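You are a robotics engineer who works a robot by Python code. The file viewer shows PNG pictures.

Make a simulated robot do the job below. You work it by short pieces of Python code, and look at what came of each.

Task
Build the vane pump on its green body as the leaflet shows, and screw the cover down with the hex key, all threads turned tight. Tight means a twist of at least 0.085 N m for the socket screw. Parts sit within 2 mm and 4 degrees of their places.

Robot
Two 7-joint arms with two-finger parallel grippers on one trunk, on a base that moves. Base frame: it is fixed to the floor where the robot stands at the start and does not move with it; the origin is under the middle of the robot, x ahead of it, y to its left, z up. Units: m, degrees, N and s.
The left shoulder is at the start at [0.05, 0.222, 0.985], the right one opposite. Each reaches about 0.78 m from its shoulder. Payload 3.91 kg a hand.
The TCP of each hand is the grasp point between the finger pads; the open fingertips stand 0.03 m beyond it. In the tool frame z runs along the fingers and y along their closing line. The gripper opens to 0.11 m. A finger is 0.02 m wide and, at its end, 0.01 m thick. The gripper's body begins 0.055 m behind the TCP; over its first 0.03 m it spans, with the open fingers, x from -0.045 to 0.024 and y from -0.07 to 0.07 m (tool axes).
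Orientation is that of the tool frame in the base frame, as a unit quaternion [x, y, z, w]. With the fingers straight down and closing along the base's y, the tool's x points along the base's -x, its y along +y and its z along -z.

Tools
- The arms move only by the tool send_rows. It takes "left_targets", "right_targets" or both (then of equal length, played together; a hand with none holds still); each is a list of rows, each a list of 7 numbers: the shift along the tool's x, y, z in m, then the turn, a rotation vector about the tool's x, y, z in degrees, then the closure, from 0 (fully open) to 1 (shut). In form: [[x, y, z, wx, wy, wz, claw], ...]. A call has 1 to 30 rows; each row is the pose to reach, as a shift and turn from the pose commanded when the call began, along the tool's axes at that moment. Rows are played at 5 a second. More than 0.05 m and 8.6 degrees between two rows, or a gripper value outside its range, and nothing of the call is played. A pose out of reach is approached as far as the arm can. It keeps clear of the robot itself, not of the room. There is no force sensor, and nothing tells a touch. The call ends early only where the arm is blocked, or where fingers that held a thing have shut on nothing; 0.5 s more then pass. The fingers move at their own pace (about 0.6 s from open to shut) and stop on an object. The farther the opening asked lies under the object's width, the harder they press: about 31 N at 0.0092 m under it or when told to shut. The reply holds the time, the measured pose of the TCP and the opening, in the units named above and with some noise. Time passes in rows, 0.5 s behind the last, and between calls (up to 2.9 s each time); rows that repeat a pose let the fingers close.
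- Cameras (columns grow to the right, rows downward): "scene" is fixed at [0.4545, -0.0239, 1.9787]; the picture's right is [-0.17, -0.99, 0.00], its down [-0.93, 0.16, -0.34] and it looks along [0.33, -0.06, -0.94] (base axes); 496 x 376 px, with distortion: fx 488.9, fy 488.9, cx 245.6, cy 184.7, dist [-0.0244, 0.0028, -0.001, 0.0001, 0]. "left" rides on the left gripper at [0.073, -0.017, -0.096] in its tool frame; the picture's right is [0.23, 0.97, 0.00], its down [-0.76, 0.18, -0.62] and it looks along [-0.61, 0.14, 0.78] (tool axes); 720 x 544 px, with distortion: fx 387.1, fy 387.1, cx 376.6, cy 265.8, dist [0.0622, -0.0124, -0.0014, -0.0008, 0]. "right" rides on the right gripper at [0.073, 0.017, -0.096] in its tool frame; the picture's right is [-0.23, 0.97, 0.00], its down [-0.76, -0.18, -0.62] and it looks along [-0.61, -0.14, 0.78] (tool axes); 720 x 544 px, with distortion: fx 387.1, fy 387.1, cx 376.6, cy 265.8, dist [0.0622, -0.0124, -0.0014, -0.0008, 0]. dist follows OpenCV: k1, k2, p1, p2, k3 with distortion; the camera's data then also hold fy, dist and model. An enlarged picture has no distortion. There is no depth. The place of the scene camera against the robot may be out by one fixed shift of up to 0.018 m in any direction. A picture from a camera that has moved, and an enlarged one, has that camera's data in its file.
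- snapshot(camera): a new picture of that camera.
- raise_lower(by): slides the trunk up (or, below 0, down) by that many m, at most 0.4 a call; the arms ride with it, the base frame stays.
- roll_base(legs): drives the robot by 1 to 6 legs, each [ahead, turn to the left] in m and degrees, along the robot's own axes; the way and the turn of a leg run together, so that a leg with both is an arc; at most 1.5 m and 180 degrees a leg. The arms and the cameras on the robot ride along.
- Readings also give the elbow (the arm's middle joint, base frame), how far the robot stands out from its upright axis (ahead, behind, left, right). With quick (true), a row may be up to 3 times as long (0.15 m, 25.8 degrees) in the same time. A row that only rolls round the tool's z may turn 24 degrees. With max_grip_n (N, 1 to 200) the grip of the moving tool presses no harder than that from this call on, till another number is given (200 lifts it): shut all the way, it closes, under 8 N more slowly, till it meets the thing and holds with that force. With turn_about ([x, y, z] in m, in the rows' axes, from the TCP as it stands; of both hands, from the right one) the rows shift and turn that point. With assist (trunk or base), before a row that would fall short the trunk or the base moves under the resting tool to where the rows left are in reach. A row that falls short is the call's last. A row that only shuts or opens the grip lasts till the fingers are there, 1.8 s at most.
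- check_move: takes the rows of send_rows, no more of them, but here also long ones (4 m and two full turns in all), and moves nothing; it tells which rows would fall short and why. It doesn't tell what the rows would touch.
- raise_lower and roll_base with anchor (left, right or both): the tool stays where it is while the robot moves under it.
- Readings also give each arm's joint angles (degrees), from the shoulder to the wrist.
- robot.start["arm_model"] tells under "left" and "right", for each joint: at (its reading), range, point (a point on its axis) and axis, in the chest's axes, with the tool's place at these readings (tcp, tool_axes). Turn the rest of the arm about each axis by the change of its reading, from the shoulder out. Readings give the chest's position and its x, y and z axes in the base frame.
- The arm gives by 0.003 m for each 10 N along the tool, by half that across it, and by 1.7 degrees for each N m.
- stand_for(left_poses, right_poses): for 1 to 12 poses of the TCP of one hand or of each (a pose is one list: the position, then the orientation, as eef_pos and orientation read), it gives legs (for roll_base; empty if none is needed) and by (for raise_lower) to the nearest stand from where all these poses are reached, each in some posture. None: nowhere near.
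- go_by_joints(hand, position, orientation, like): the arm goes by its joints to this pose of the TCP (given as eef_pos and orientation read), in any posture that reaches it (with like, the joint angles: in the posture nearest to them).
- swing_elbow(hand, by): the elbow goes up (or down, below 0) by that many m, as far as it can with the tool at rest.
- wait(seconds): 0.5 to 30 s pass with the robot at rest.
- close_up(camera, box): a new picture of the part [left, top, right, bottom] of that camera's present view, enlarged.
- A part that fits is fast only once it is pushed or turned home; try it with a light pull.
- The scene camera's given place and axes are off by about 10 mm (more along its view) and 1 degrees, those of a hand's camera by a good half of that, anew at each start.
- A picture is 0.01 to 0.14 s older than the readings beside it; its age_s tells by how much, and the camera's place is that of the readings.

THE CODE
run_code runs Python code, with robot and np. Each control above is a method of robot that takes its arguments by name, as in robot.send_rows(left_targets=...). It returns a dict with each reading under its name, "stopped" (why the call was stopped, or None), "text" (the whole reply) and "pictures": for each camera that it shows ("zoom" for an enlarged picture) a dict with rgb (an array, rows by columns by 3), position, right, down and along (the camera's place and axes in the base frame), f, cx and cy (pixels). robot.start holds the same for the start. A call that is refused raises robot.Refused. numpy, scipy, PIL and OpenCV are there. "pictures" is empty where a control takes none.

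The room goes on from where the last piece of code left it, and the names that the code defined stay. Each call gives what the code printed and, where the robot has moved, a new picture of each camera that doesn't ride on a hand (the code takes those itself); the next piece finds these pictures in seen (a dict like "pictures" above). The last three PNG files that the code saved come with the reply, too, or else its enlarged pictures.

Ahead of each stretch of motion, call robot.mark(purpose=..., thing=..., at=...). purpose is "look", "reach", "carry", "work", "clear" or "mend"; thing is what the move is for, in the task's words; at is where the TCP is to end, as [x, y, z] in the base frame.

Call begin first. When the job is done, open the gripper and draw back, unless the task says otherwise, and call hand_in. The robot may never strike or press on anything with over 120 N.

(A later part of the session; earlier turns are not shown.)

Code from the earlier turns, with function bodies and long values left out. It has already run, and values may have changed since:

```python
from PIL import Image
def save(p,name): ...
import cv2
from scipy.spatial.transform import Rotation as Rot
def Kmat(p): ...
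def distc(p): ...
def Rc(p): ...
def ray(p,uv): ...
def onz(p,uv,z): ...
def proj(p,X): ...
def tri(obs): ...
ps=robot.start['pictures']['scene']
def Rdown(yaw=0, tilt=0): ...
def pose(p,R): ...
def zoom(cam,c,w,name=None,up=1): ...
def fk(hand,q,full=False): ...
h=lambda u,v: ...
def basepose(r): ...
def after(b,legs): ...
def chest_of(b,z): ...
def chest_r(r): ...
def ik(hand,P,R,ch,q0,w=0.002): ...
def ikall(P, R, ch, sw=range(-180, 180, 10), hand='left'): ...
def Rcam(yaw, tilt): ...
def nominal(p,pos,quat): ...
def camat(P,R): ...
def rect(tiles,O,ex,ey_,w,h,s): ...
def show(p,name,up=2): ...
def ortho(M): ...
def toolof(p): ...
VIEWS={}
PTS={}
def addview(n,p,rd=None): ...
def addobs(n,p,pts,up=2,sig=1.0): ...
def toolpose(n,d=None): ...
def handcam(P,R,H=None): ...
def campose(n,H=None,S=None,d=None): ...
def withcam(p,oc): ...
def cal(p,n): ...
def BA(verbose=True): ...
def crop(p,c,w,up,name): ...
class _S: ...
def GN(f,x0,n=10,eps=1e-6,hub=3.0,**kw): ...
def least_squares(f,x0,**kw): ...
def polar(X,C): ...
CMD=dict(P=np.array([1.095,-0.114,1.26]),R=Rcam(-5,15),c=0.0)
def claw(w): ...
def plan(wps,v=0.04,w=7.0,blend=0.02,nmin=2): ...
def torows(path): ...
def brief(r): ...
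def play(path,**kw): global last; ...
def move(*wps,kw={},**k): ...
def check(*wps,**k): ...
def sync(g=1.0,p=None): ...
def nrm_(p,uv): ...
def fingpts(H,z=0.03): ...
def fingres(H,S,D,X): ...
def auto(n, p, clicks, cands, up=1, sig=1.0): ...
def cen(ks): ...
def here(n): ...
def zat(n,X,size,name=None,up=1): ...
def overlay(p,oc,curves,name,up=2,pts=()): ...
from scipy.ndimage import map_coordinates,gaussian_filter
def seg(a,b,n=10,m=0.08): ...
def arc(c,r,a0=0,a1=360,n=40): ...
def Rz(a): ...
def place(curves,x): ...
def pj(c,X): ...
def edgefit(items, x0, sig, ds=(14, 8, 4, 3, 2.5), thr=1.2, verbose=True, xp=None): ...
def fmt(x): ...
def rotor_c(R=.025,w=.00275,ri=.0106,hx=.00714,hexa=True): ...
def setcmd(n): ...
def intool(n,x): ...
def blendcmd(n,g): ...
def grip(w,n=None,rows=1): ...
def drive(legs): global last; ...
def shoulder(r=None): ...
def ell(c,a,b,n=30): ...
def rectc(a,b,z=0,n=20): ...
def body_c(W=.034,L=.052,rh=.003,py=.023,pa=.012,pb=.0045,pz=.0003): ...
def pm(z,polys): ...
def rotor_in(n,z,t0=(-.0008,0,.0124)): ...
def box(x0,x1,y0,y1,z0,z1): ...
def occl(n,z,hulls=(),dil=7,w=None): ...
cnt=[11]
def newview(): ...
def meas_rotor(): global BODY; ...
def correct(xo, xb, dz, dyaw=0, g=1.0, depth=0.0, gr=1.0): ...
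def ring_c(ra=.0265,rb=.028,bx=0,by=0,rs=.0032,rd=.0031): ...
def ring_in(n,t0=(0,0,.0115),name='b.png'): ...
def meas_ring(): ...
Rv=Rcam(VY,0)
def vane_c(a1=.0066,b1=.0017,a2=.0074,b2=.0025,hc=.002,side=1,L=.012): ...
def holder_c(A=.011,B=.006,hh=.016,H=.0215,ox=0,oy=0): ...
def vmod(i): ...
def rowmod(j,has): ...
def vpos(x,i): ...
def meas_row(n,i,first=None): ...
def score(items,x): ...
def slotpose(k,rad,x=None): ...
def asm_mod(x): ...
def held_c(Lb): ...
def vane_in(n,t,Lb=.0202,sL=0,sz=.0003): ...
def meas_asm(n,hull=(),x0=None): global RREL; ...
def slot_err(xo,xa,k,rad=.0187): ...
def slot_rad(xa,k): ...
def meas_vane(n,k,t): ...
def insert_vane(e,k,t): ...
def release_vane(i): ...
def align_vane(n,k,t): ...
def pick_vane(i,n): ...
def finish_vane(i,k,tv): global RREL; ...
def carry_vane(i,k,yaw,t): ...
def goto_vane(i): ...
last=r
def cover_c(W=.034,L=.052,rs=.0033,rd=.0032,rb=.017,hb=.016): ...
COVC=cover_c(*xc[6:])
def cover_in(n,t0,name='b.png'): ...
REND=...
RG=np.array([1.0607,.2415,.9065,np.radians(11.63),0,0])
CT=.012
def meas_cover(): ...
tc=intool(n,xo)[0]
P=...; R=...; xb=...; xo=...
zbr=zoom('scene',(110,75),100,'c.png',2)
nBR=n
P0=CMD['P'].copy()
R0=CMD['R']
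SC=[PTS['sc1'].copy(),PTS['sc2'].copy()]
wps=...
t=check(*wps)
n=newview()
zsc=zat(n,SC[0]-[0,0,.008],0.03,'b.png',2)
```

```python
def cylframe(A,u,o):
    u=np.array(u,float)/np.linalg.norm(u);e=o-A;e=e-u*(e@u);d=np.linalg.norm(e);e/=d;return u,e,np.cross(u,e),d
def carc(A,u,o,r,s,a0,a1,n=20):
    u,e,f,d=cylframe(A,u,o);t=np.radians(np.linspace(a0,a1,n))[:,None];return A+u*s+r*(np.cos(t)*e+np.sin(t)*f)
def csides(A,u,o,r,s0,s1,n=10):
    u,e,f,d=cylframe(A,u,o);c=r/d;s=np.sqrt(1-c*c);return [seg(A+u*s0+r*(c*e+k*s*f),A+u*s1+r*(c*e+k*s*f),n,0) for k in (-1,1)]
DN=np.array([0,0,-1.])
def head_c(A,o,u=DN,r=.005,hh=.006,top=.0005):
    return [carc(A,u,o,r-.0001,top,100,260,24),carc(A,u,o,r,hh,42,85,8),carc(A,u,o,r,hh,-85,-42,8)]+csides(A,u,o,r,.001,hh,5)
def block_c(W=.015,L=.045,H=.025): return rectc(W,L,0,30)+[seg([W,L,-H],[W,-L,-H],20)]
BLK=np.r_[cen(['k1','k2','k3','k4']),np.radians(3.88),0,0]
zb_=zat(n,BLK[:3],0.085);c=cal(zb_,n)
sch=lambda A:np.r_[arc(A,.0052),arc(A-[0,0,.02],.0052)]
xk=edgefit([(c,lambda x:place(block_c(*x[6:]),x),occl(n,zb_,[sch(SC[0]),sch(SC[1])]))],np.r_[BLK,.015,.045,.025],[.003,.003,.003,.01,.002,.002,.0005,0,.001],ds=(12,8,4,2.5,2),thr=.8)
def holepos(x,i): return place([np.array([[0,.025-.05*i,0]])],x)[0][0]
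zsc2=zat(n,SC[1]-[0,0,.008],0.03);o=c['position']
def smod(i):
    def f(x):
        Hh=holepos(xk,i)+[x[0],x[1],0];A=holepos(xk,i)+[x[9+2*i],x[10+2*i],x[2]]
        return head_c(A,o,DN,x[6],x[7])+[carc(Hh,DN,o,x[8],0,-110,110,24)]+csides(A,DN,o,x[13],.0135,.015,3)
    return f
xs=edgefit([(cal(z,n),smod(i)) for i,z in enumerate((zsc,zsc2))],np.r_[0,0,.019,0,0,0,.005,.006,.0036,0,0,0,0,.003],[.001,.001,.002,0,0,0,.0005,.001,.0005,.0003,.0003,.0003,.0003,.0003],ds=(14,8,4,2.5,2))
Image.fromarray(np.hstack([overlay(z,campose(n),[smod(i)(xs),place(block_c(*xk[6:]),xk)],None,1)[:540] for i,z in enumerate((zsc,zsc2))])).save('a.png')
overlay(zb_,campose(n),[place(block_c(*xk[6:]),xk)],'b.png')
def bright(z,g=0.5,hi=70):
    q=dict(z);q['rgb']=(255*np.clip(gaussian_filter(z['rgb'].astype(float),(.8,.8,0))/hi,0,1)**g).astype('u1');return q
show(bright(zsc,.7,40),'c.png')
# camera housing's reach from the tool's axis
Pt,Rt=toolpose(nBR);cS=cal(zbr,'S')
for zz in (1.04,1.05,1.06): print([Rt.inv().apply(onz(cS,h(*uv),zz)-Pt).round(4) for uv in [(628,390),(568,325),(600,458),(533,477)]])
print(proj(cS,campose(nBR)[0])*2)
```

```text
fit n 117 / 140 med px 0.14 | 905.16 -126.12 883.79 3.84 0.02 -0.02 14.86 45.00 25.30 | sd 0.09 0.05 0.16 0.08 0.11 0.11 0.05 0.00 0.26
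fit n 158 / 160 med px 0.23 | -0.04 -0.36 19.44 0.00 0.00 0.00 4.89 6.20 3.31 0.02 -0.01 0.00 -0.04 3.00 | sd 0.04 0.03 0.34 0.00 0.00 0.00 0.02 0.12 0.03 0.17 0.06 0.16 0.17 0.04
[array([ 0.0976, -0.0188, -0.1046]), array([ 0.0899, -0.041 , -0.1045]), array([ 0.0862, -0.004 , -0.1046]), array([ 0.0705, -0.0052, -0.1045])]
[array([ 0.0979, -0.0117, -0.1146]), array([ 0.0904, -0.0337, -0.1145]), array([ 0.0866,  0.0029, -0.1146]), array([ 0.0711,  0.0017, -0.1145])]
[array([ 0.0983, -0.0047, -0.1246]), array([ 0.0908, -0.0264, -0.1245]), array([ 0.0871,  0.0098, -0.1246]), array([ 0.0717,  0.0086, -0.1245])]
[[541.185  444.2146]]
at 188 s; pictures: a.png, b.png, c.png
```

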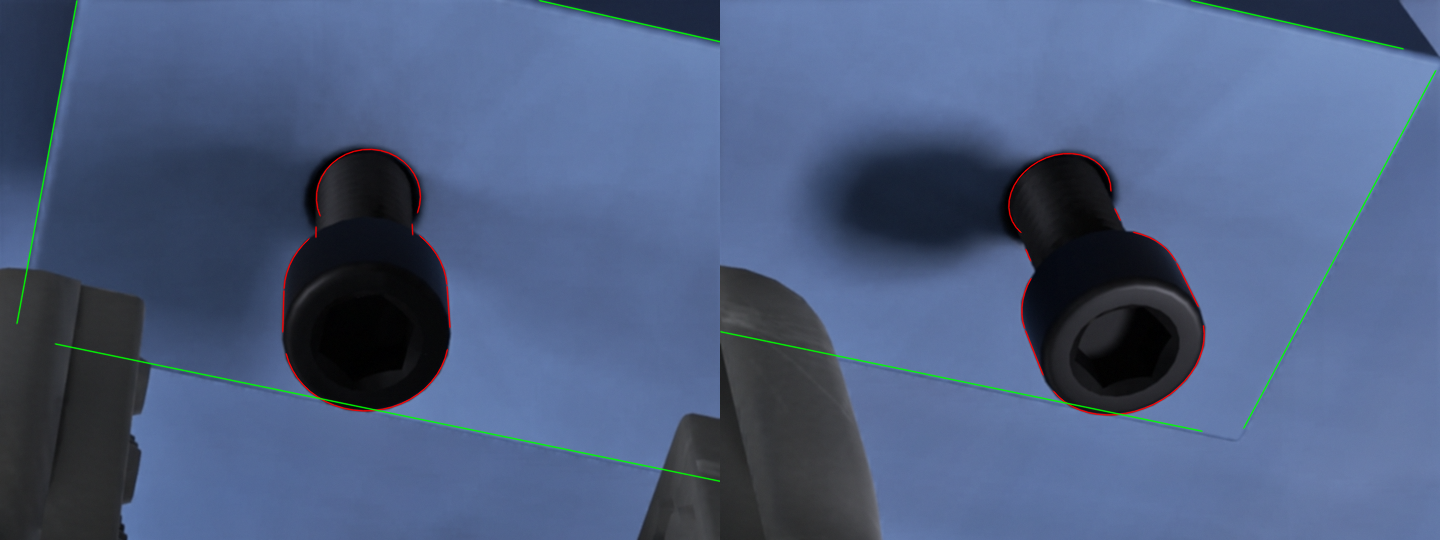

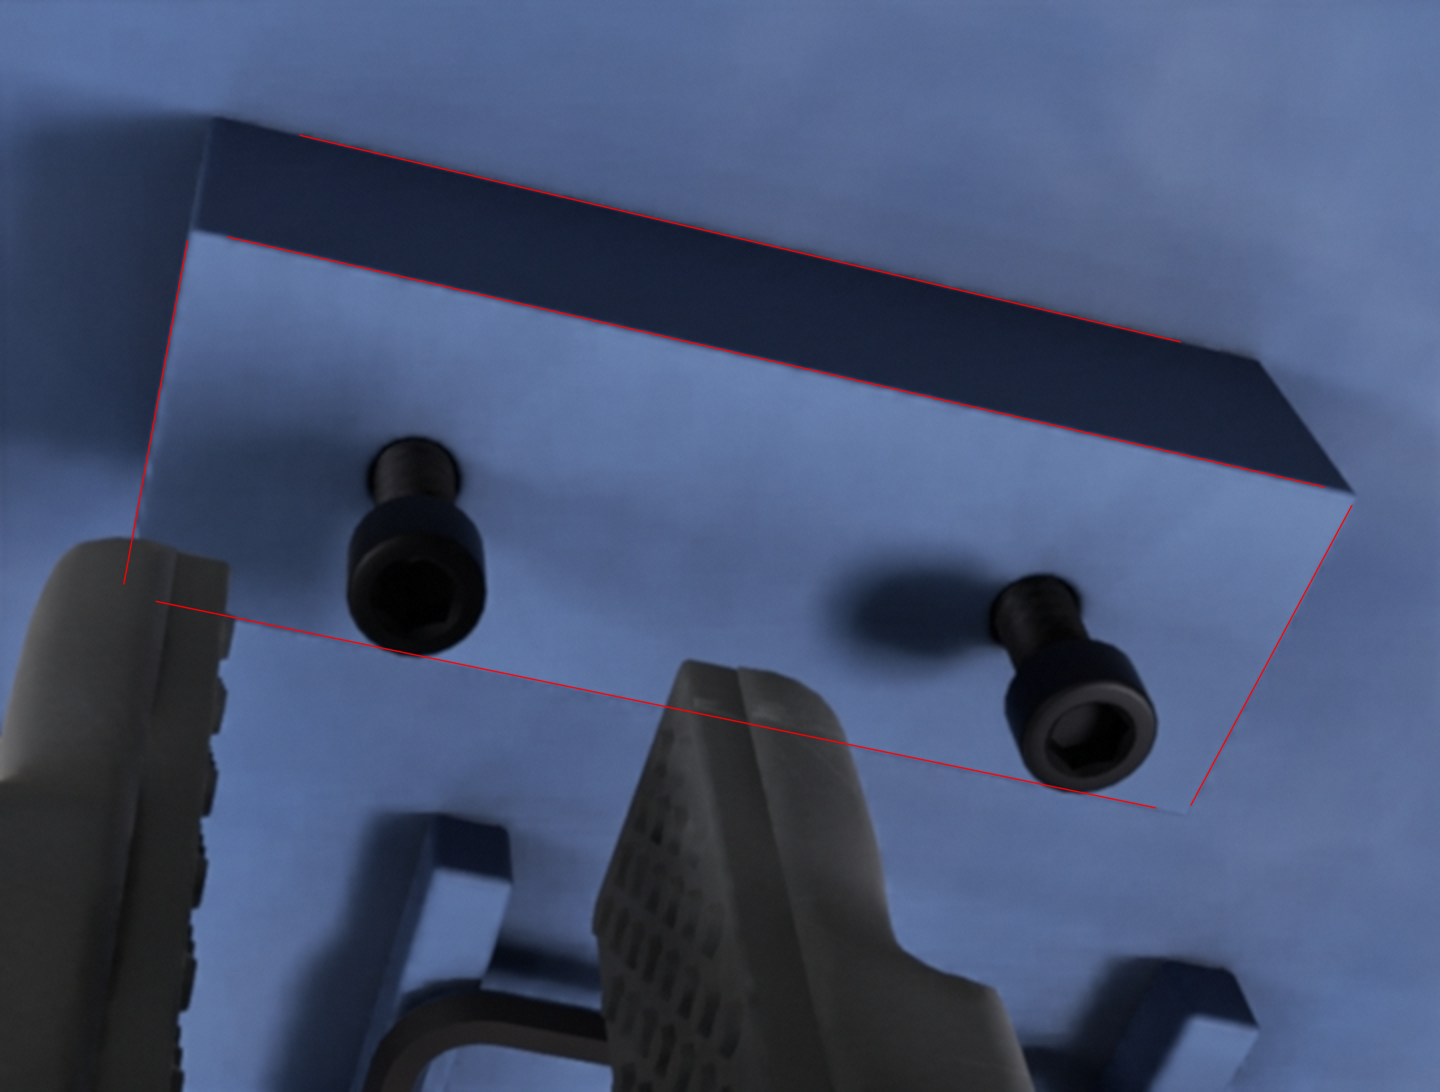

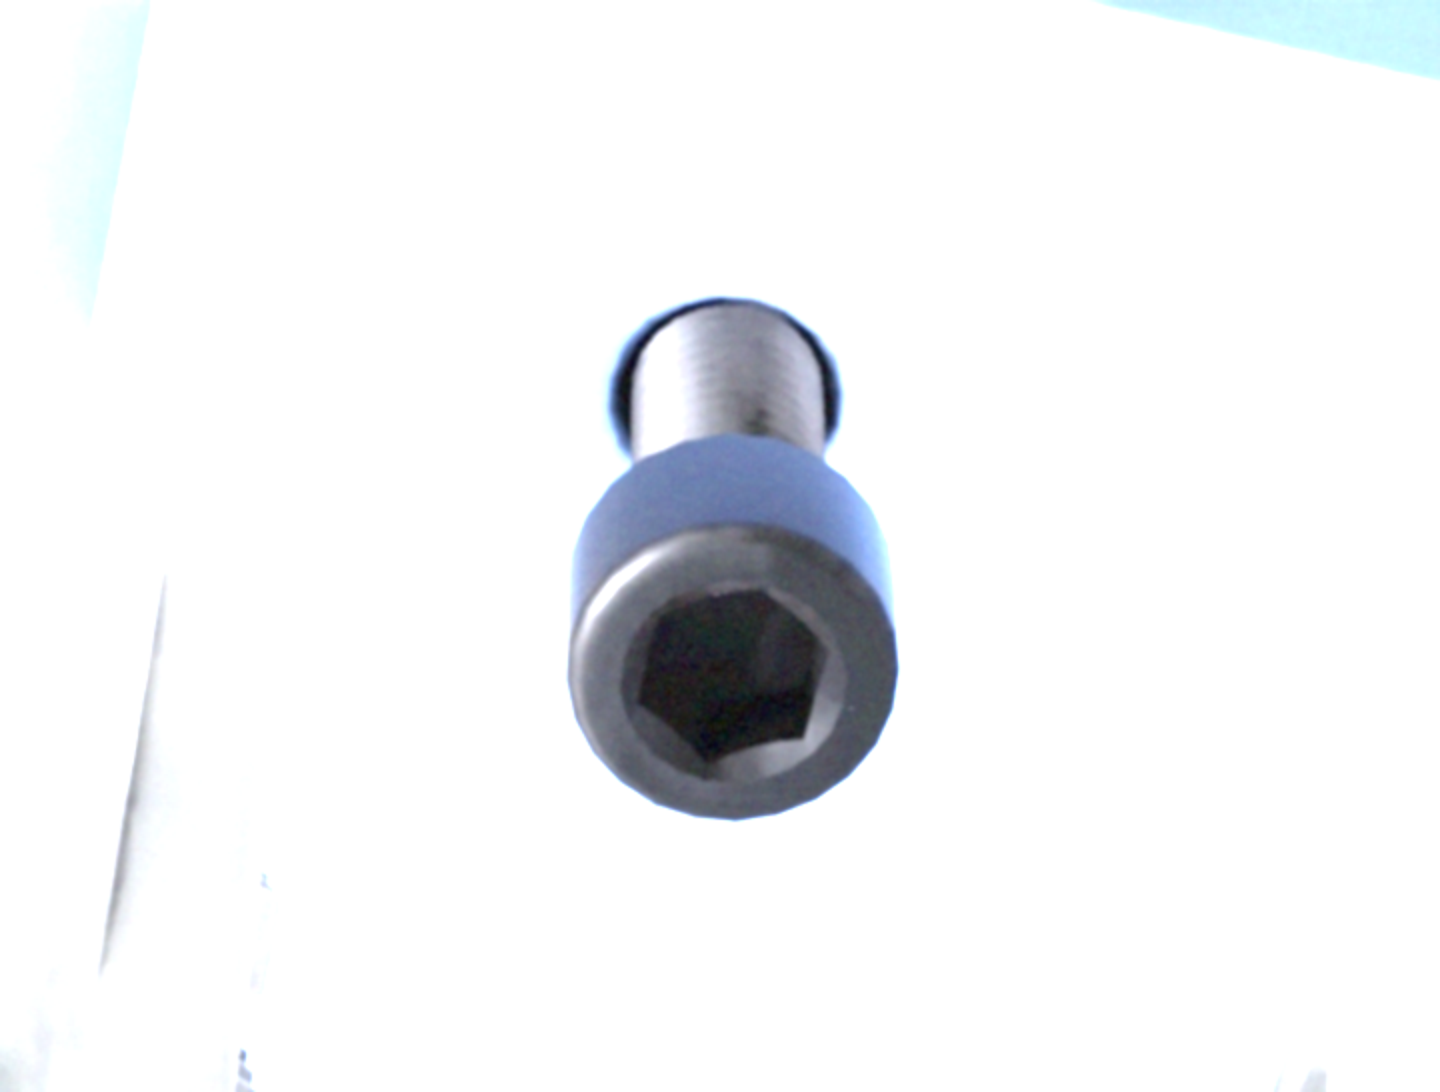

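```python
BLKC=block_c(*xk[6:]);BLK=xk[:6].copy();BLK[4:]=0
def meas_block(n,hulls=()):
    z=zat(n,BLK[:3],0.09);items=[(cal(z,n),lambda x:place(BLKC,x),occl(n,z,hulls))]
    xs=[edgefit(items,BLK+[dx,dy,0,0,0,0],[.002,.002,.001,.003,.002,.002],ds=(12,8,4,2.5,2),thr=.8,verbose=False) for dx,dy in ((0,0),(.0015,0),(-.0015,0),(0,.0015),(0,-.0015))]
    return edgefit(items,max(xs,key=lambda x:score(items,x)),[.002,.002,.001,.003,.002,.002],ds=(2,),thr=.8,xp=BLK),z
def meas_head(n,i):
    xk,_=meas_block(n,[sch(SC[j]) for j in range(i,2)]);A=holepos(xk,i)+[0,0,.0193];z=zat(n,A,0.03);c=cal(z,n);o=c['position']
    mod=lambda x:head_c(x[:3],o,DN,.00492,.0061)
    x=edgefit([(c,mod,occl(n,z))],np.r_[A,0,0,0],[.001,.001,0,0,0,0],ds=(16,8,4,2.5));overlay(z,campose(n),[mod(x)],'b.png',1)
    t=intool(n,x)[0];print('head in tool',t*1000);return x[:3],t
def pick_screw(i,n):
    A,t=meas_head(n,i);blendcmd(n,.6);G=A+[0,0,.0218]
    move((G+[0,0,.014],Rv),(G,Rv),v=.016,blend=.003)
    n=newview();A,t=meas_head(n,i)
    for k in range(2):
        if abs(t[1])>.0008 or abs(t[0])>.002 or not .0205<t[2]<.024:
            move((CMD['P']+.75*CMD['R'].apply(t-[0,0,.0225]),CMD['R']),nmin=1);n=newview();A,t=meas_head(n,i)
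    assert abs(t[1])<.0012
    r=grip(0.003,7.5);assert .008<r['left_gripper_width']<.0106
    return t,toolpose(n)[1].inv().apply(DN)
COVP=np.array([1.0607,.2418,.9185,np.radians(11.58),0,0])
def chole(x,i): return place([np.array([[0,.043-.086*i,0]])],x)[0][0]
def carry_screw(i,t,L,yaw):
    Rs=Rcam(yaw,0);Pg=chole(COVP,i)-Rs.apply([t[0],0,t[2]+L])
    robot.mark(purpose='carry',thing='socket screw %d'%(i+1),at=[float(a) for a in Pg-[0,0,.034]])
    P0=CMD['P'].copy();path=[(P0,CMD['R'],CMD['c'])]+plan([(P0+[0,0,.04],CMD['R'])],v=.012)[:-1]
    sv=dict(CMD);CMD['P']=path[-1][0]
    path+=plan([(P0+[0,0.005,.08],CMD['R']),([0.925,0.15,1.025],Rcam(max(yaw*.6,15),0)),(Pg+[0,0,.04],Rs),(Pg+[0,0,.014],Rs)],v=.04,blend=.015);CMD.update(sv)
    tx=robot.check_move(left_targets=torows(path[-30:]))['text'];assert tx.startswith('every'),tx
    return play(path,max_grip_n=14)
zkey1=zoom('left',(392,270),110);zkey2=zoom('left',(512,285),100);nK1=n
ts,us=pick_screw(0,n)
r=carry_screw(0,ts,.0445,11.6)
n=newview();save(VIEWS[n]['p'],'a.png');zt=zoom('left',(386,190),130,'b.png',2)
Pt,Rt=toolpose(n);uv=proj(cal(ps,'S'),Pt+Rt.apply([0,0,.06]))[0];zSs=zoom('scene',uv,62,'c.png',2)
```

```text
fit n 115 / 140 med px 0.12 | 905.13 -126.11 883.77 3.83 0.02 -0.02 | sd 0.07 0.05 0.16 0.08 0.11 0.09
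fit n 50 / 50 med px 0.28 | 903.43 -101.21 903.08 0.00 0.00 0.00 | sd 0.02 0.02 0.00 0.00 0.00 0.00
head in tool [-0.9449  0.0356 51.0193]
act-cmd [1.23 0.05 0.01] [-0.23  0.18  0.01]
t 188.6 P [ 0.9044 -0.1014  0.9262] err mm [ 1.  -0.2  1.3] rot [0.11 0.23 0.01] w 0.0264 q [70.9, 91.6, -74.0, 83.5, -89.0, 87.2, 81.7] chest [0.3002, 0.1994, 1.129] stopped None
cam-read mm [-2.06  1.32  0.48] [ 0.09 -0.11  0.06]
fit n 92 / 140 med px 0.13 | 905.09 -126.13 884.34 3.86 0.01 0.01 | sd 0.08 0.08 0.17 0.08 0.11 0.09
fit n 46 / 50 med px 0.32 | 903.45 -101.20 903.65 0.00 0.00 0.00 | sd 0.03 0.02 0.00 0.00 0.00 0.00
head in tool [ 0.1163  0.5297 22.7899]
t 190.2 P [ 0.9041 -0.1013  0.9263] err mm [ 0.7 -0.1  1.4] rot [ 0.12 -0.23 -0.1 ] w 0.0091 q [70.8, 91.8, -73.9, 83.9, -89.3, 87.0, 81.9] chest [0.3002, 0.1994, 1.129] stopped None
t 194.9 P [1.0492 0.2808 1.0016] err mm [-2.8 -3.1  1.8] rot [0.09 0.24 0.33] w 0.0086 q [81.7, 125.1, -78.1, 53.6, -89.1, 97.1, 26.8] chest [0.3012, 0.1994, 1.1308] stopped None
cam-read mm [-0.51  0.55  0.49] [ 0.02 -0.11 -0.14]
at 195 s; pictures: scene, a.png, b.png, c.png
```

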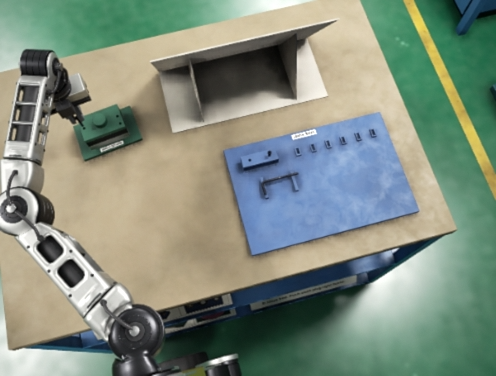

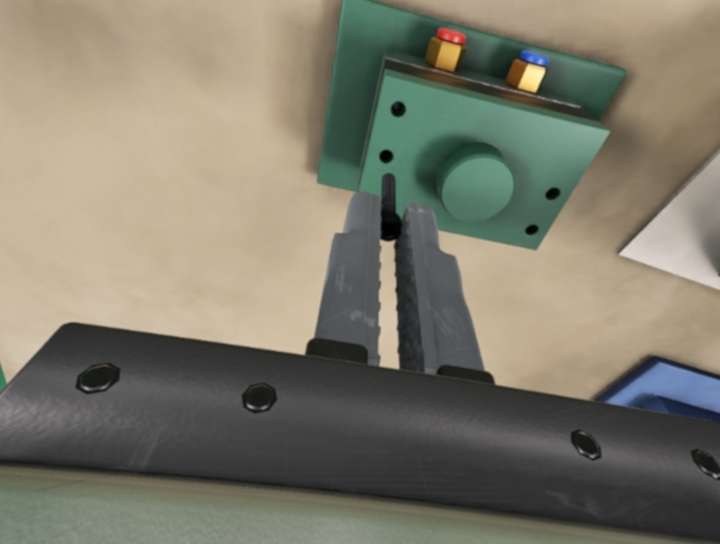

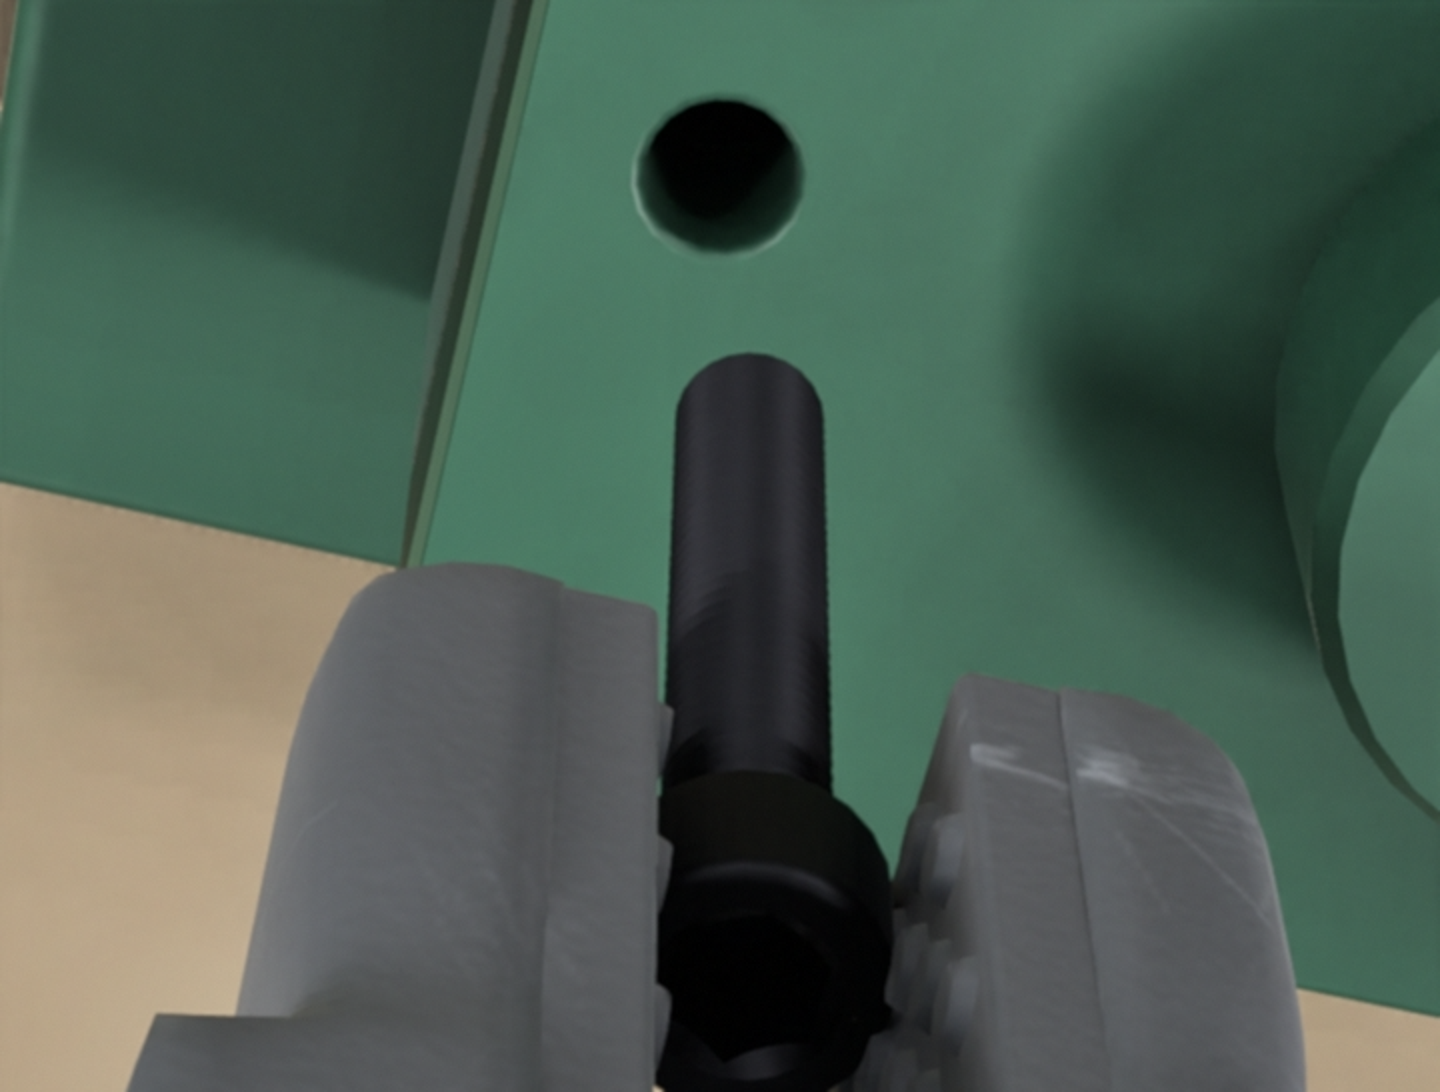

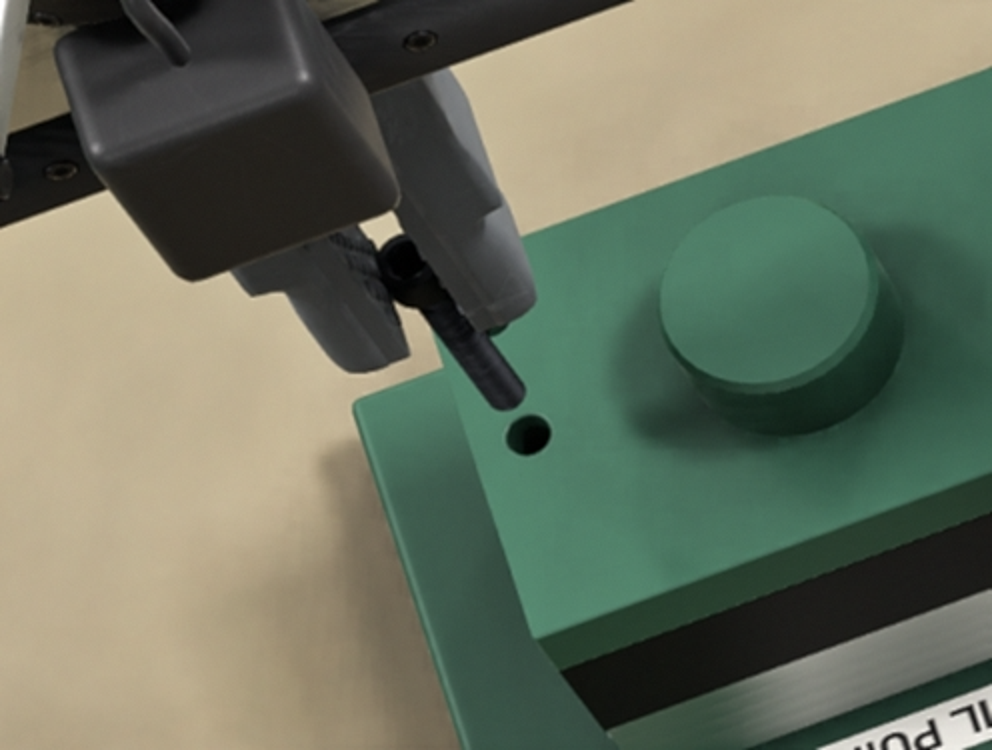

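```python
def Rx6(x): return Rot.from_rotvec([x[4],x[5],0])*Rot.from_rotvec([0,0,x[3]])
def reframe(oc,x,xn):
    D=(Rx6(xn)*Rx6(x).inv());return xn[:3]+D.apply(oc[0]-x[:3]),D.as_matrix()@oc[1]
def anchor_view(n,x,xn):
    # shift view n so that the fitted object lies at its nominal pose
    P,R=toolpose(n);P2,M=reframe((P,R.as_matrix()),x,xn);v=VIEWS[n];v['d']=np.r_[P2-v['P0'],(Rot.from_matrix(M)*v['R0'].inv()).as_rotvec()]
def loc_cover(n,hulls=(),C=None,ctr=None):
    C=COVC if C is None else C
    z=zat(n,COVP[:3] if ctr is None else ctr,0.11);items=[(cal(z,n),lambda x:place(C,x),occl(n,z,hulls))]
    xs=[edgefit(items,COVP+[dx,dy,0,0,0,0],[.003,.003,.0015,.003,.0015,.0015],ds=(14,8,4,2.5,2),thr=.8,verbose=False) for dx,dy in ((0,0),(.0015,0),(-.0015,0))]
    x=edgefit(items,max(xs,key=lambda x:score(items,x)),[.003,.003,.0015,.003,.0015,.0015],ds=(2,),thr=.8,xp=COVP);anchor_view(n,x,COVP);return z
def smask(n,z,oc,hulls=(),dil=3):
    c=withcam(z,oc);P,R=toolpose(n);w=last['left_gripper_width']/2;m=np.ones(z['rgb'].shape[:2],np.uint8);H=list(hulls)+[P+R.apply(box(-.024,.024,-.07,.07,-.1,-.05)),P+R.apply(box(-.05,-.02,-.023,.023,-.1,-.055))]
    for s in (-1,1): H+=[P+R.apply(b) for b in (box(-.0102,.0102,s*w,s*(w+.0105),.005,.03),box(-.0125,.0125,s*w,s*(w+.016),-.05,.010))]
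    for X in H: cv2.fillConvexPoly(m,cv2.convexHull(pj(c,X).round().astype(np.int32)),0)
    return cv2.erode(m,np.ones((2*dil+1,2*dil+1),np.uint8))
def shank_hull(n,t,L=.045,r=.0035):
    P,R=toolpose(n);return [P+R.apply(box(t[0]-r,t[0]+r,-r,r,t[2],t[2]+L))]
zc_=loc_cover(n,shank_hull(n,ts))
xS=edgefit([(cal(zSs,'S'),lambda x:place(COVC,x),smask(n,zSs,campose('S'),shank_hull(n,ts)))],COVP,[.003,.003,0,0,0,0],ds=(6,4,2),thr=.8)
SCOV=reframe(campose('S'),xS,COVP)
def tip_mod(o,r=.00295,ln=.028):
    def f(x):
        up=np.array([x[3],x[4],1.]);return [carc(x[:3],up,o,r,0,-80,80,20)]+csides(x[:3],up,o,r,.001,ln,16)
    return f
def meas_tip(n,t,L,fixL=True):
    P,R=toolpose(n);T=P+R.apply([t[0],0,t[2]+L]);u=-R.apply([0,0,1.]);z=zoom('left',(386,185),120);c=cal(z,n)
    zs=zoom('scene',pj(withcam(ps,SCOV),T[None])[0],62);cs=withcam(zs,SCOV)
    x=edgefit([(c,tip_mod(c['position']),occl(n,z,dil=2)),(cs,tip_mod(cs['position']),smask(n,zs,SCOV))],np.r_[T,u[:2],0],[.002,.002,.0002 if fixL else .003,.02,.02,0],ds=(12,8,4,2.5,2) if not fixL else (6,4,2.5,2))
    a=overlay(z,campose(n),[tip_mod(c['position'])(x),place(COVC,COVP)],None,1);b=overlay(zs,SCOV,[tip_mod(cs['position'])(x),place(COVC,COVP)],None,2)
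    Image.fromarray(np.hstack([a[:540],b[105:645,136:856]])).save('a.png')
    tt=R.inv().apply(x[:3]-P);print('tip in tool',tt*1000);return x,tt
xt,tt=meas_tip(n,ts,.0415,False);print((xt[:3]-chole(COVP,0))*1000)
```

```text
fit n 198 / 226 med px 0.27 | 1059.79 240.67 917.82 11.62 0.00 -0.03 | sd 0.06 0.07 0.16 0.06 0.07 0.08
fit n 113 / 226 med px 0.22 | 1059.81 242.55 918.50 11.58 0.00 0.00 | sd 0.07 0.08 0.00 0.00 0.00 0.00
fit n 88 / 104 med px 0.15 | 1049.90 281.67 936.33 -0.05 0.52 0.00 | sd 0.07 0.04 0.15 1.00 0.54 0.00
tip in tool [ 0.0691  0.6868 66.1979]
[-2.1637 -2.2532 17.8312]
at 195 s; pictures: a.png
```

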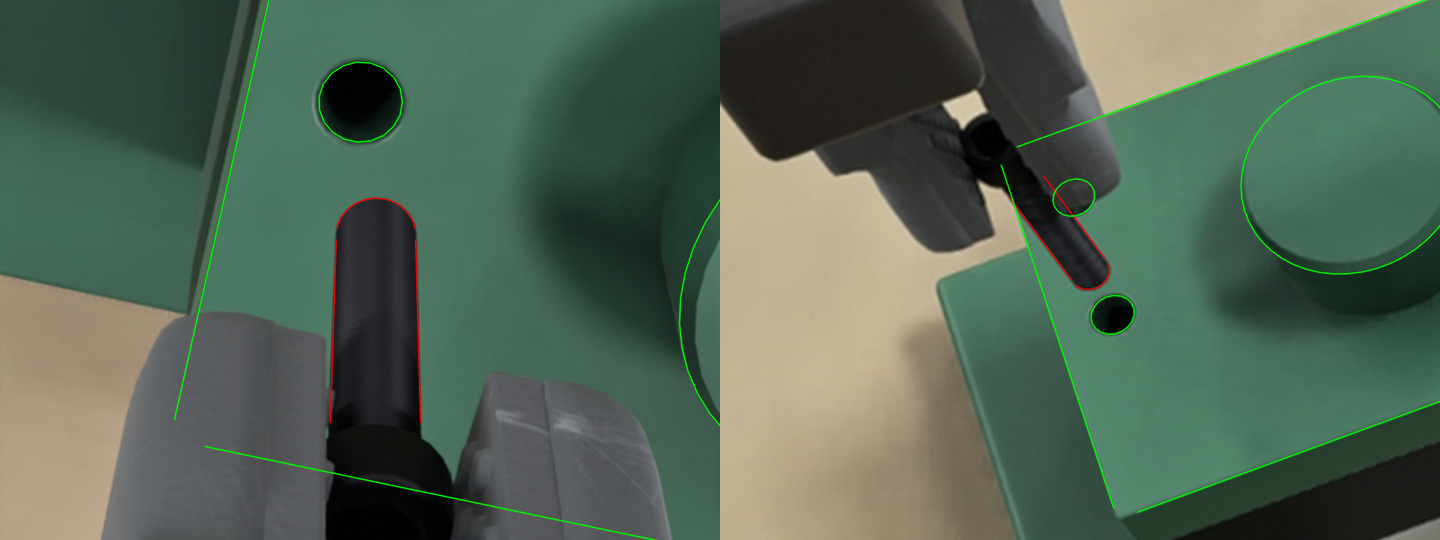

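```python
def tip_err(i,tt,t):
    n=newview();loc_cover(n,shank_hull(n,t));P,R=toolpose(n);e=P+R.apply(tt)-chole(COVP,i);print('TIP ERR',(e*1000).round(2));zoom('left',(386,190),130,'b.png',1);return n,e
def feed(i,tt,t,e):
    P=CMD['P']-e*[.85,.85,1]+[0,0,.004]
    move((P+[0,0,.006],CMD['R']),(P,CMD['R']),v=.009,blend=.001)
    for hgt in (.0025,.002,.002,None):
        n,e=tip_err(i,tt,t)
        if np.linalg.norm(e[:2])<.00065 or hgt is None:break
        move((CMD['P']-e*[.75,.75,1]+[0,0,min(hgt,max(e[2],.002))],CMD['R']),nmin=1)
    assert np.linalg.norm(e[:2])<.0008
    P=CMD['P']-e*[.6,.6,1];move((P-[0,0,.005],CMD['R']),v=.005)
    return tip_err(i,tt,t)
n,e=feed(0,tt,ts,xt[:3]-chole(COVP,0))
```

```text
t 195.9 P [1.0521 0.2882 0.9876] err mm [-1.7  2.4  1.6] rot [0.1  0.13 0.45] w 0.0086 q [83.3, 124.8, -81.1, 52.5, -89.1, 95.2, 25.8] chest [0.3012, 0.1995, 1.1308] stopped None
cam-read mm [-1.67 -2.15  0.33] [ 0.05 -0.03 -0.27]
fit n 176 / 226 med px 0.27 | 1059.28 241.84 918.41 11.62 0.01 -0.03 | sd 0.06 0.08 0.16 0.06 0.07 0.08
TIP ERR [0.73 2.66 3.15]
t 196.8 P [1.052  0.2846 0.9859] err mm [-1.2  0.8  0.6] rot [0.1  0.13 0.33] w 0.0086 q [83.4, 124.8, -81.2, 53.0, -89.0, 95.1, 26.3] chest [0.3012, 0.1995, 1.1308] stopped None
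cam-read mm [-1.2   0.81  0.9 ] [ 0.11 -0.03 -0.04]
fit n 175 / 226 med px 0.28 | 1059.92 242.09 917.72 11.67 0.01 -0.03 | sd 0.06 0.08 0.16 0.06 0.07 0.08
TIP ERR [0.26 0.34 2.43]
t 197.8 P [1.0519 0.2839 0.978 ] err mm [-1.2  0.3  0.1] rot [0.1  0.13 0.45] w 0.0086 q [84.3, 125.0, -82.9, 53.5, -88.9, 94.1, 26.6] chest [0.3012, 0.1995, 1.1308] stopped None
cam-read mm [-0.97 -0.94  0.9 ] [-0.03 -0.01 -0.21]
fit n 171 / 226 med px 0.29 | 1060.21 241.02 917.90 11.65 0.00 -0.03 | sd 0.06 0.08 0.16 0.06 0.07 0.08
TIP ERR [-0.05 -0.27 -5.65]
at 198 s; pictures: scene, b.png
```

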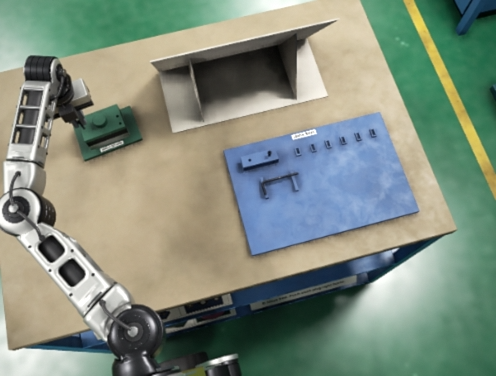

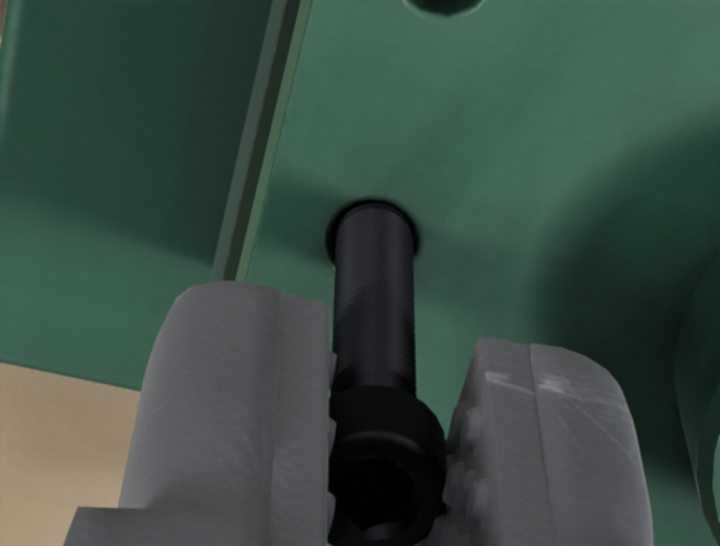

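```python
def feed2(i,n,tt,t,dep=.0342):
    P,R=toolpose(n);e=P+R.apply([t[0],tt[1]*.3,tt[2]])-chole(COVP,i)
    move((CMD['P']-e-[0,0,dep],CMD['R']),v=.008)
    return tip_err(i,tt,t)
n,e=feed2(0,n,tt,ts)
zt2=zoom('left',(386,190),130,'b.png',2)
```

```text
t 199.4 P [1.053  0.2834 0.9505] err mm [-0.2 -0.   1.2] rot [0.22 0.14 0.45] w 0.0086 q [87.4, 124.9, -88.4, 53.8, -88.6, 90.6, 26.7] chest [0.3008, 0.1996, 1.1309] stopped None
cam-read mm [-2.41  0.93  1.7 ] [-0.13 -0.02 -0.09]
fit n 155 / 226 med px 0.28 | 1060.21 241.65 917.85 11.65 -0.00 -0.04 | sd 0.07 0.10 0.15 0.07 0.07 0.08
TIP ERR [  0.31  -0.39 -32.7 ]
at 199 s; pictures: scene, b.png
```

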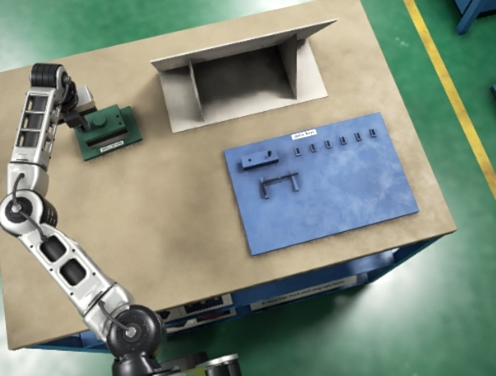

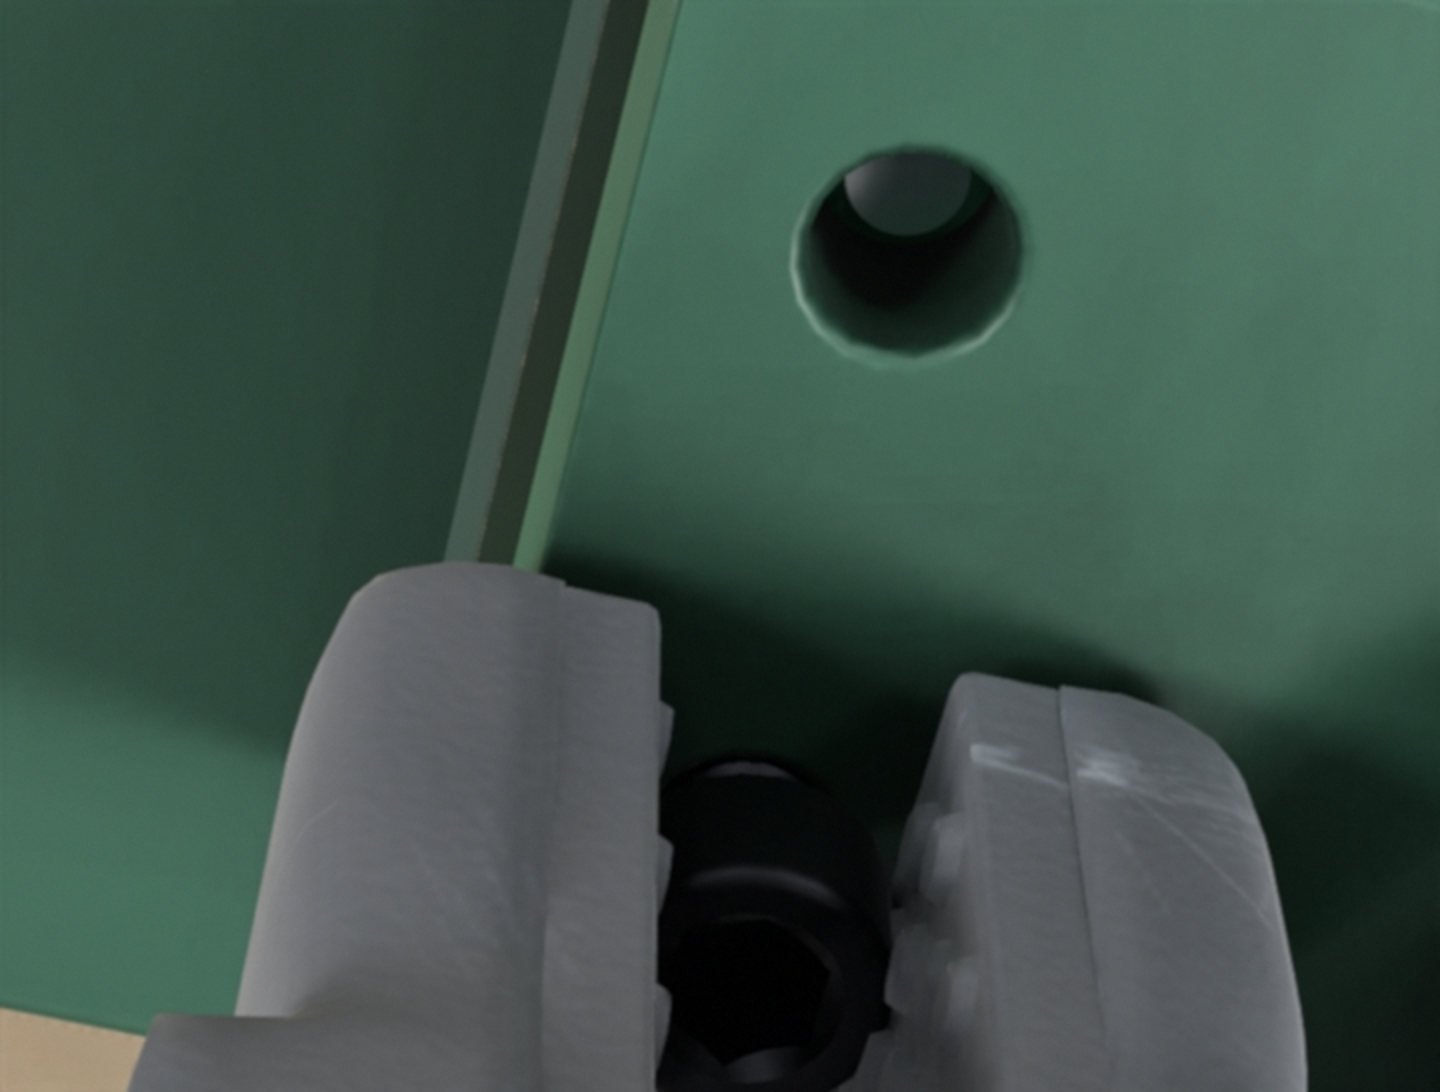

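```python
robot.mark(purpose='clear',thing='socket screw 1',at=[float(a) for a in CMD['P']+[0,0,.05]])
grip(.026,200);n=newview()
def head_hull(i,hh=.012): return [np.r_[arc(chole(COVP,i)+[0,0,hh],.0055),arc(chole(COVP,i),.0055)]]
loc_cover(n,head_hull(0))
def head_height(n,i,h0=.010,scene=True,name='a.png',hulls=()):
    A=chole(COVP,i)+[0,0,h0];items=[];ims=[]
    if n is not None:
        z=zat(n,A,.03);c=cal(z,n);items.append((c,lambda x:head_c(x[:3],c['position'],DN,.00492,.0061),occl(n,z,hulls,dil=3)))
    if scene:
        zs=zoom('scene',pj(withcam(ps,SCOV),A[None])[0],50);cs=withcam(zs,SCOV);items.append((cs,lambda x:head_c(x[:3],cs['position'],DN,.00485,.0061),None if n is None else smask(n,zs,SCOV,hulls)))
    s=.0003 if len(items)>1 else .00015
    x=edgefit(items,np.r_[A,0,0,0],[s,s,.003,0,0,0],ds=(14,8,4,2.5,2),thr=.8)
    for it in items: ims.append(overlay(bright(it[0],.7,130),(it[0]['position'],Rc(it[0])),[it[1](x)],None,1 if it[0]['rgb'].shape[1]>600 else 2))
    Image.fromarray(np.hstack([a[(a.shape[0]-540)//2:][:540] for a in ims])).save(name)
    print('head over hole mm',((x[:3]-chole(COVP,i))*1000).round(2));return x[:3]
A=head_height(n,0)
```

```text
t 199.9 P [1.0532 0.2825 0.949 ] err mm [ 0.  -0.9 -0.3] rot [0.22 0.14 0.45] w 0.0256 q [87.4, 124.7, -88.5, 53.7, -88.5, 90.5, 26.8] chest [0.3011, 0.1995, 1.1308] stopped None
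cam-read mm [-0.73 -0.63  0.16] [ 0.   -0.16 -0.19]
fit n 153 / 226 med px 0.34 | 1060.35 241.29 916.63 11.61 0.00 -0.06 | sd 0.07 0.10 0.15 0.07 0.08 0.08
fit n 68 / 100 med px 0.37 | 1052.23 283.96 928.71 0.00 0.00 0.00 | sd 0.11 0.06 0.18 0.00 0.00 0.00
head over hole mm [ 0.16  0.03 10.21]
at 200 s; pictures: scene, a.png
```

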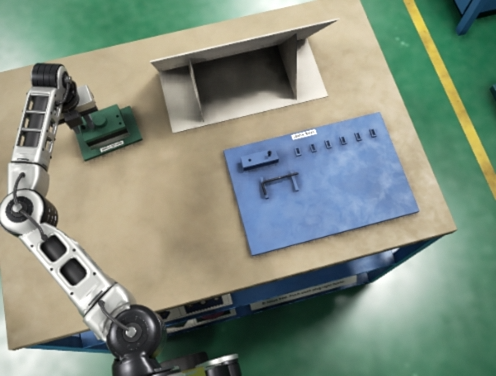

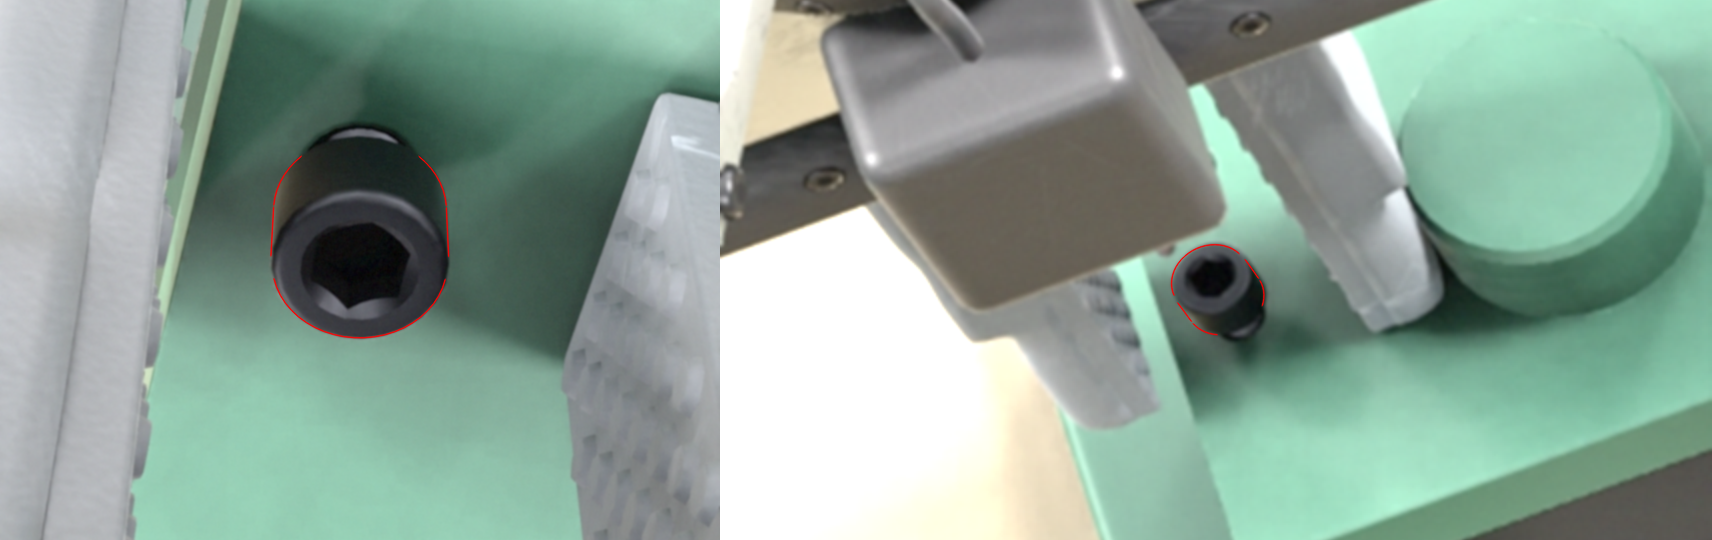

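```python
robot.mark(purpose='reach',thing='socket screw 2',at=[float(a) for a in SC[1]+[0,0,.0225]])
sync(0.4);P0=CMD['P'].copy();R0=CMD['R']
wps=[(P0+[0,0.003,.06],R0),([0.93,0.17,1.01],Rcam(15,0)),(SC[1]+[0,.025,.095],Rv),(SC[1]+[0,0,.075],Rv),(SC[1]+[0,0,.052],Rv)]
t=check(*wps);assert t.startswith('every'),t
r=move(*wps,v=.045,blend=.014)
n=newview();zhole=zat(n,holepos(BLK,0),.03,'c.png',1);zkey3=zoom('left',(275,265),130);zkey4=zoom('left',(410,275),130);nK2=n;xkK2,_=meas_block(n,[sch(SC[1])])
ts,us=pick_screw(1,n)
r=carry_screw(1,ts,.0425,11.6)
n=newview();loc_cover(n,shank_hull(n,ts))
xt,tt=meas_tip(n,ts,.0434,False);print((xt[:3]-chole(COVP,1))*1000)
```

```text
t 203.3 P [ 0.905  -0.1508  0.9572] err mm [-1.7  0.   3.3] rot [ 0.11  0.   -0.22] w 0.0256 q [75.3, 81.4, -69.3, 73.0, -94.0, 95.5, 80.5] chest [0.3012, 0.1995, 1.131] stopped None
cam-read mm [-0.64  1.09 -0.05] [ 0.03 -0.16 -0.08]
fit n 127 / 140 med px 0.14 | 904.55 -126.32 883.63 3.86 0.02 0.01 | sd 0.06 0.04 0.13 0.07 0.11 0.09
fit n 128 / 140 med px 0.15 | 904.55 -126.32 883.63 3.86 0.02 0.01 | sd 0.06 0.04 0.13 0.07 0.11 0.09
fit n 50 / 50 med px 0.24 | 906.19 -151.39 902.92 0.00 0.00 0.00 | sd 0.02 0.02 0.00 0.00 0.00 0.00
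head in tool [ 1.335   1.3474 54.2551]
act-cmd [-2.02  0.55  3.25] [ 0.13 -0.09 -0.27]
t 204.5 P [ 0.905  -0.1515  0.9249] err mm [-1.2 -0.1  0.2] rot [0.   0.   0.01] w 0.0256 q [71.3, 81.4, -70.9, 72.9, -92.8, 89.7, 80.8] chest [0.3012, 0.1995, 1.131] stopped None
cam-read mm [0.4  0.57 1.2 ] [-0.15 -0.04  0.03]
fit n 101 / 140 med px 0.1 | 904.90 -125.94 883.96 3.87 0.00 0.01 | sd 0.07 0.06 0.14 0.08 0.11 0.09
fit n 50 / 50 med px 0.44 | 906.56 -151.04 903.25 0.00 0.00 0.00 | sd 0.03 0.02 0.00 0.00 0.00 0.00
head in tool [ 1.3574 -0.1184 22.247 ]
t 205.8 P [ 0.905  -0.1515  0.9246] err mm [-1.2 -0.1 -0.1] rot [0.   0.   0.01] w 0.009 q [71.3, 81.4, -70.9, 72.9, -92.8, 89.6, 80.8] chest [0.3012, 0.1995, 1.131] stopped None
t 210.4 P [1.0666 0.2004 0.9943] err mm [-1.4  1.  -2.9] rot [-0.01  0.11 -0.01] w 0.009 q [77.4, 115.4, -76.9, 51.2, -86.8, 94.8, 34.2] chest [0.3012, 0.1995, 1.1309] stopped None
cam-read mm [-0.93 -0.06 -0.23] [ 0.04 -0.13  0.1 ]
fit n 162 / 226 med px 0.43 | 1059.69 241.21 918.26 11.44 -0.03 -0.04 | sd 0.07 0.05 0.17 0.07 0.08 0.08
fit n 89 / 104 med px 0.37 | 1068.46 201.74 929.27 0.19 -1.10 0.00 | sd 0.07 0.05 0.16 0.89 0.53 0.00
tip in tool [ 1.3847 -0.488  65.1297]
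[-0.8691  2.0603 10.7696]
at 210 s; pictures: scene, c.png, b.png, a.png
```

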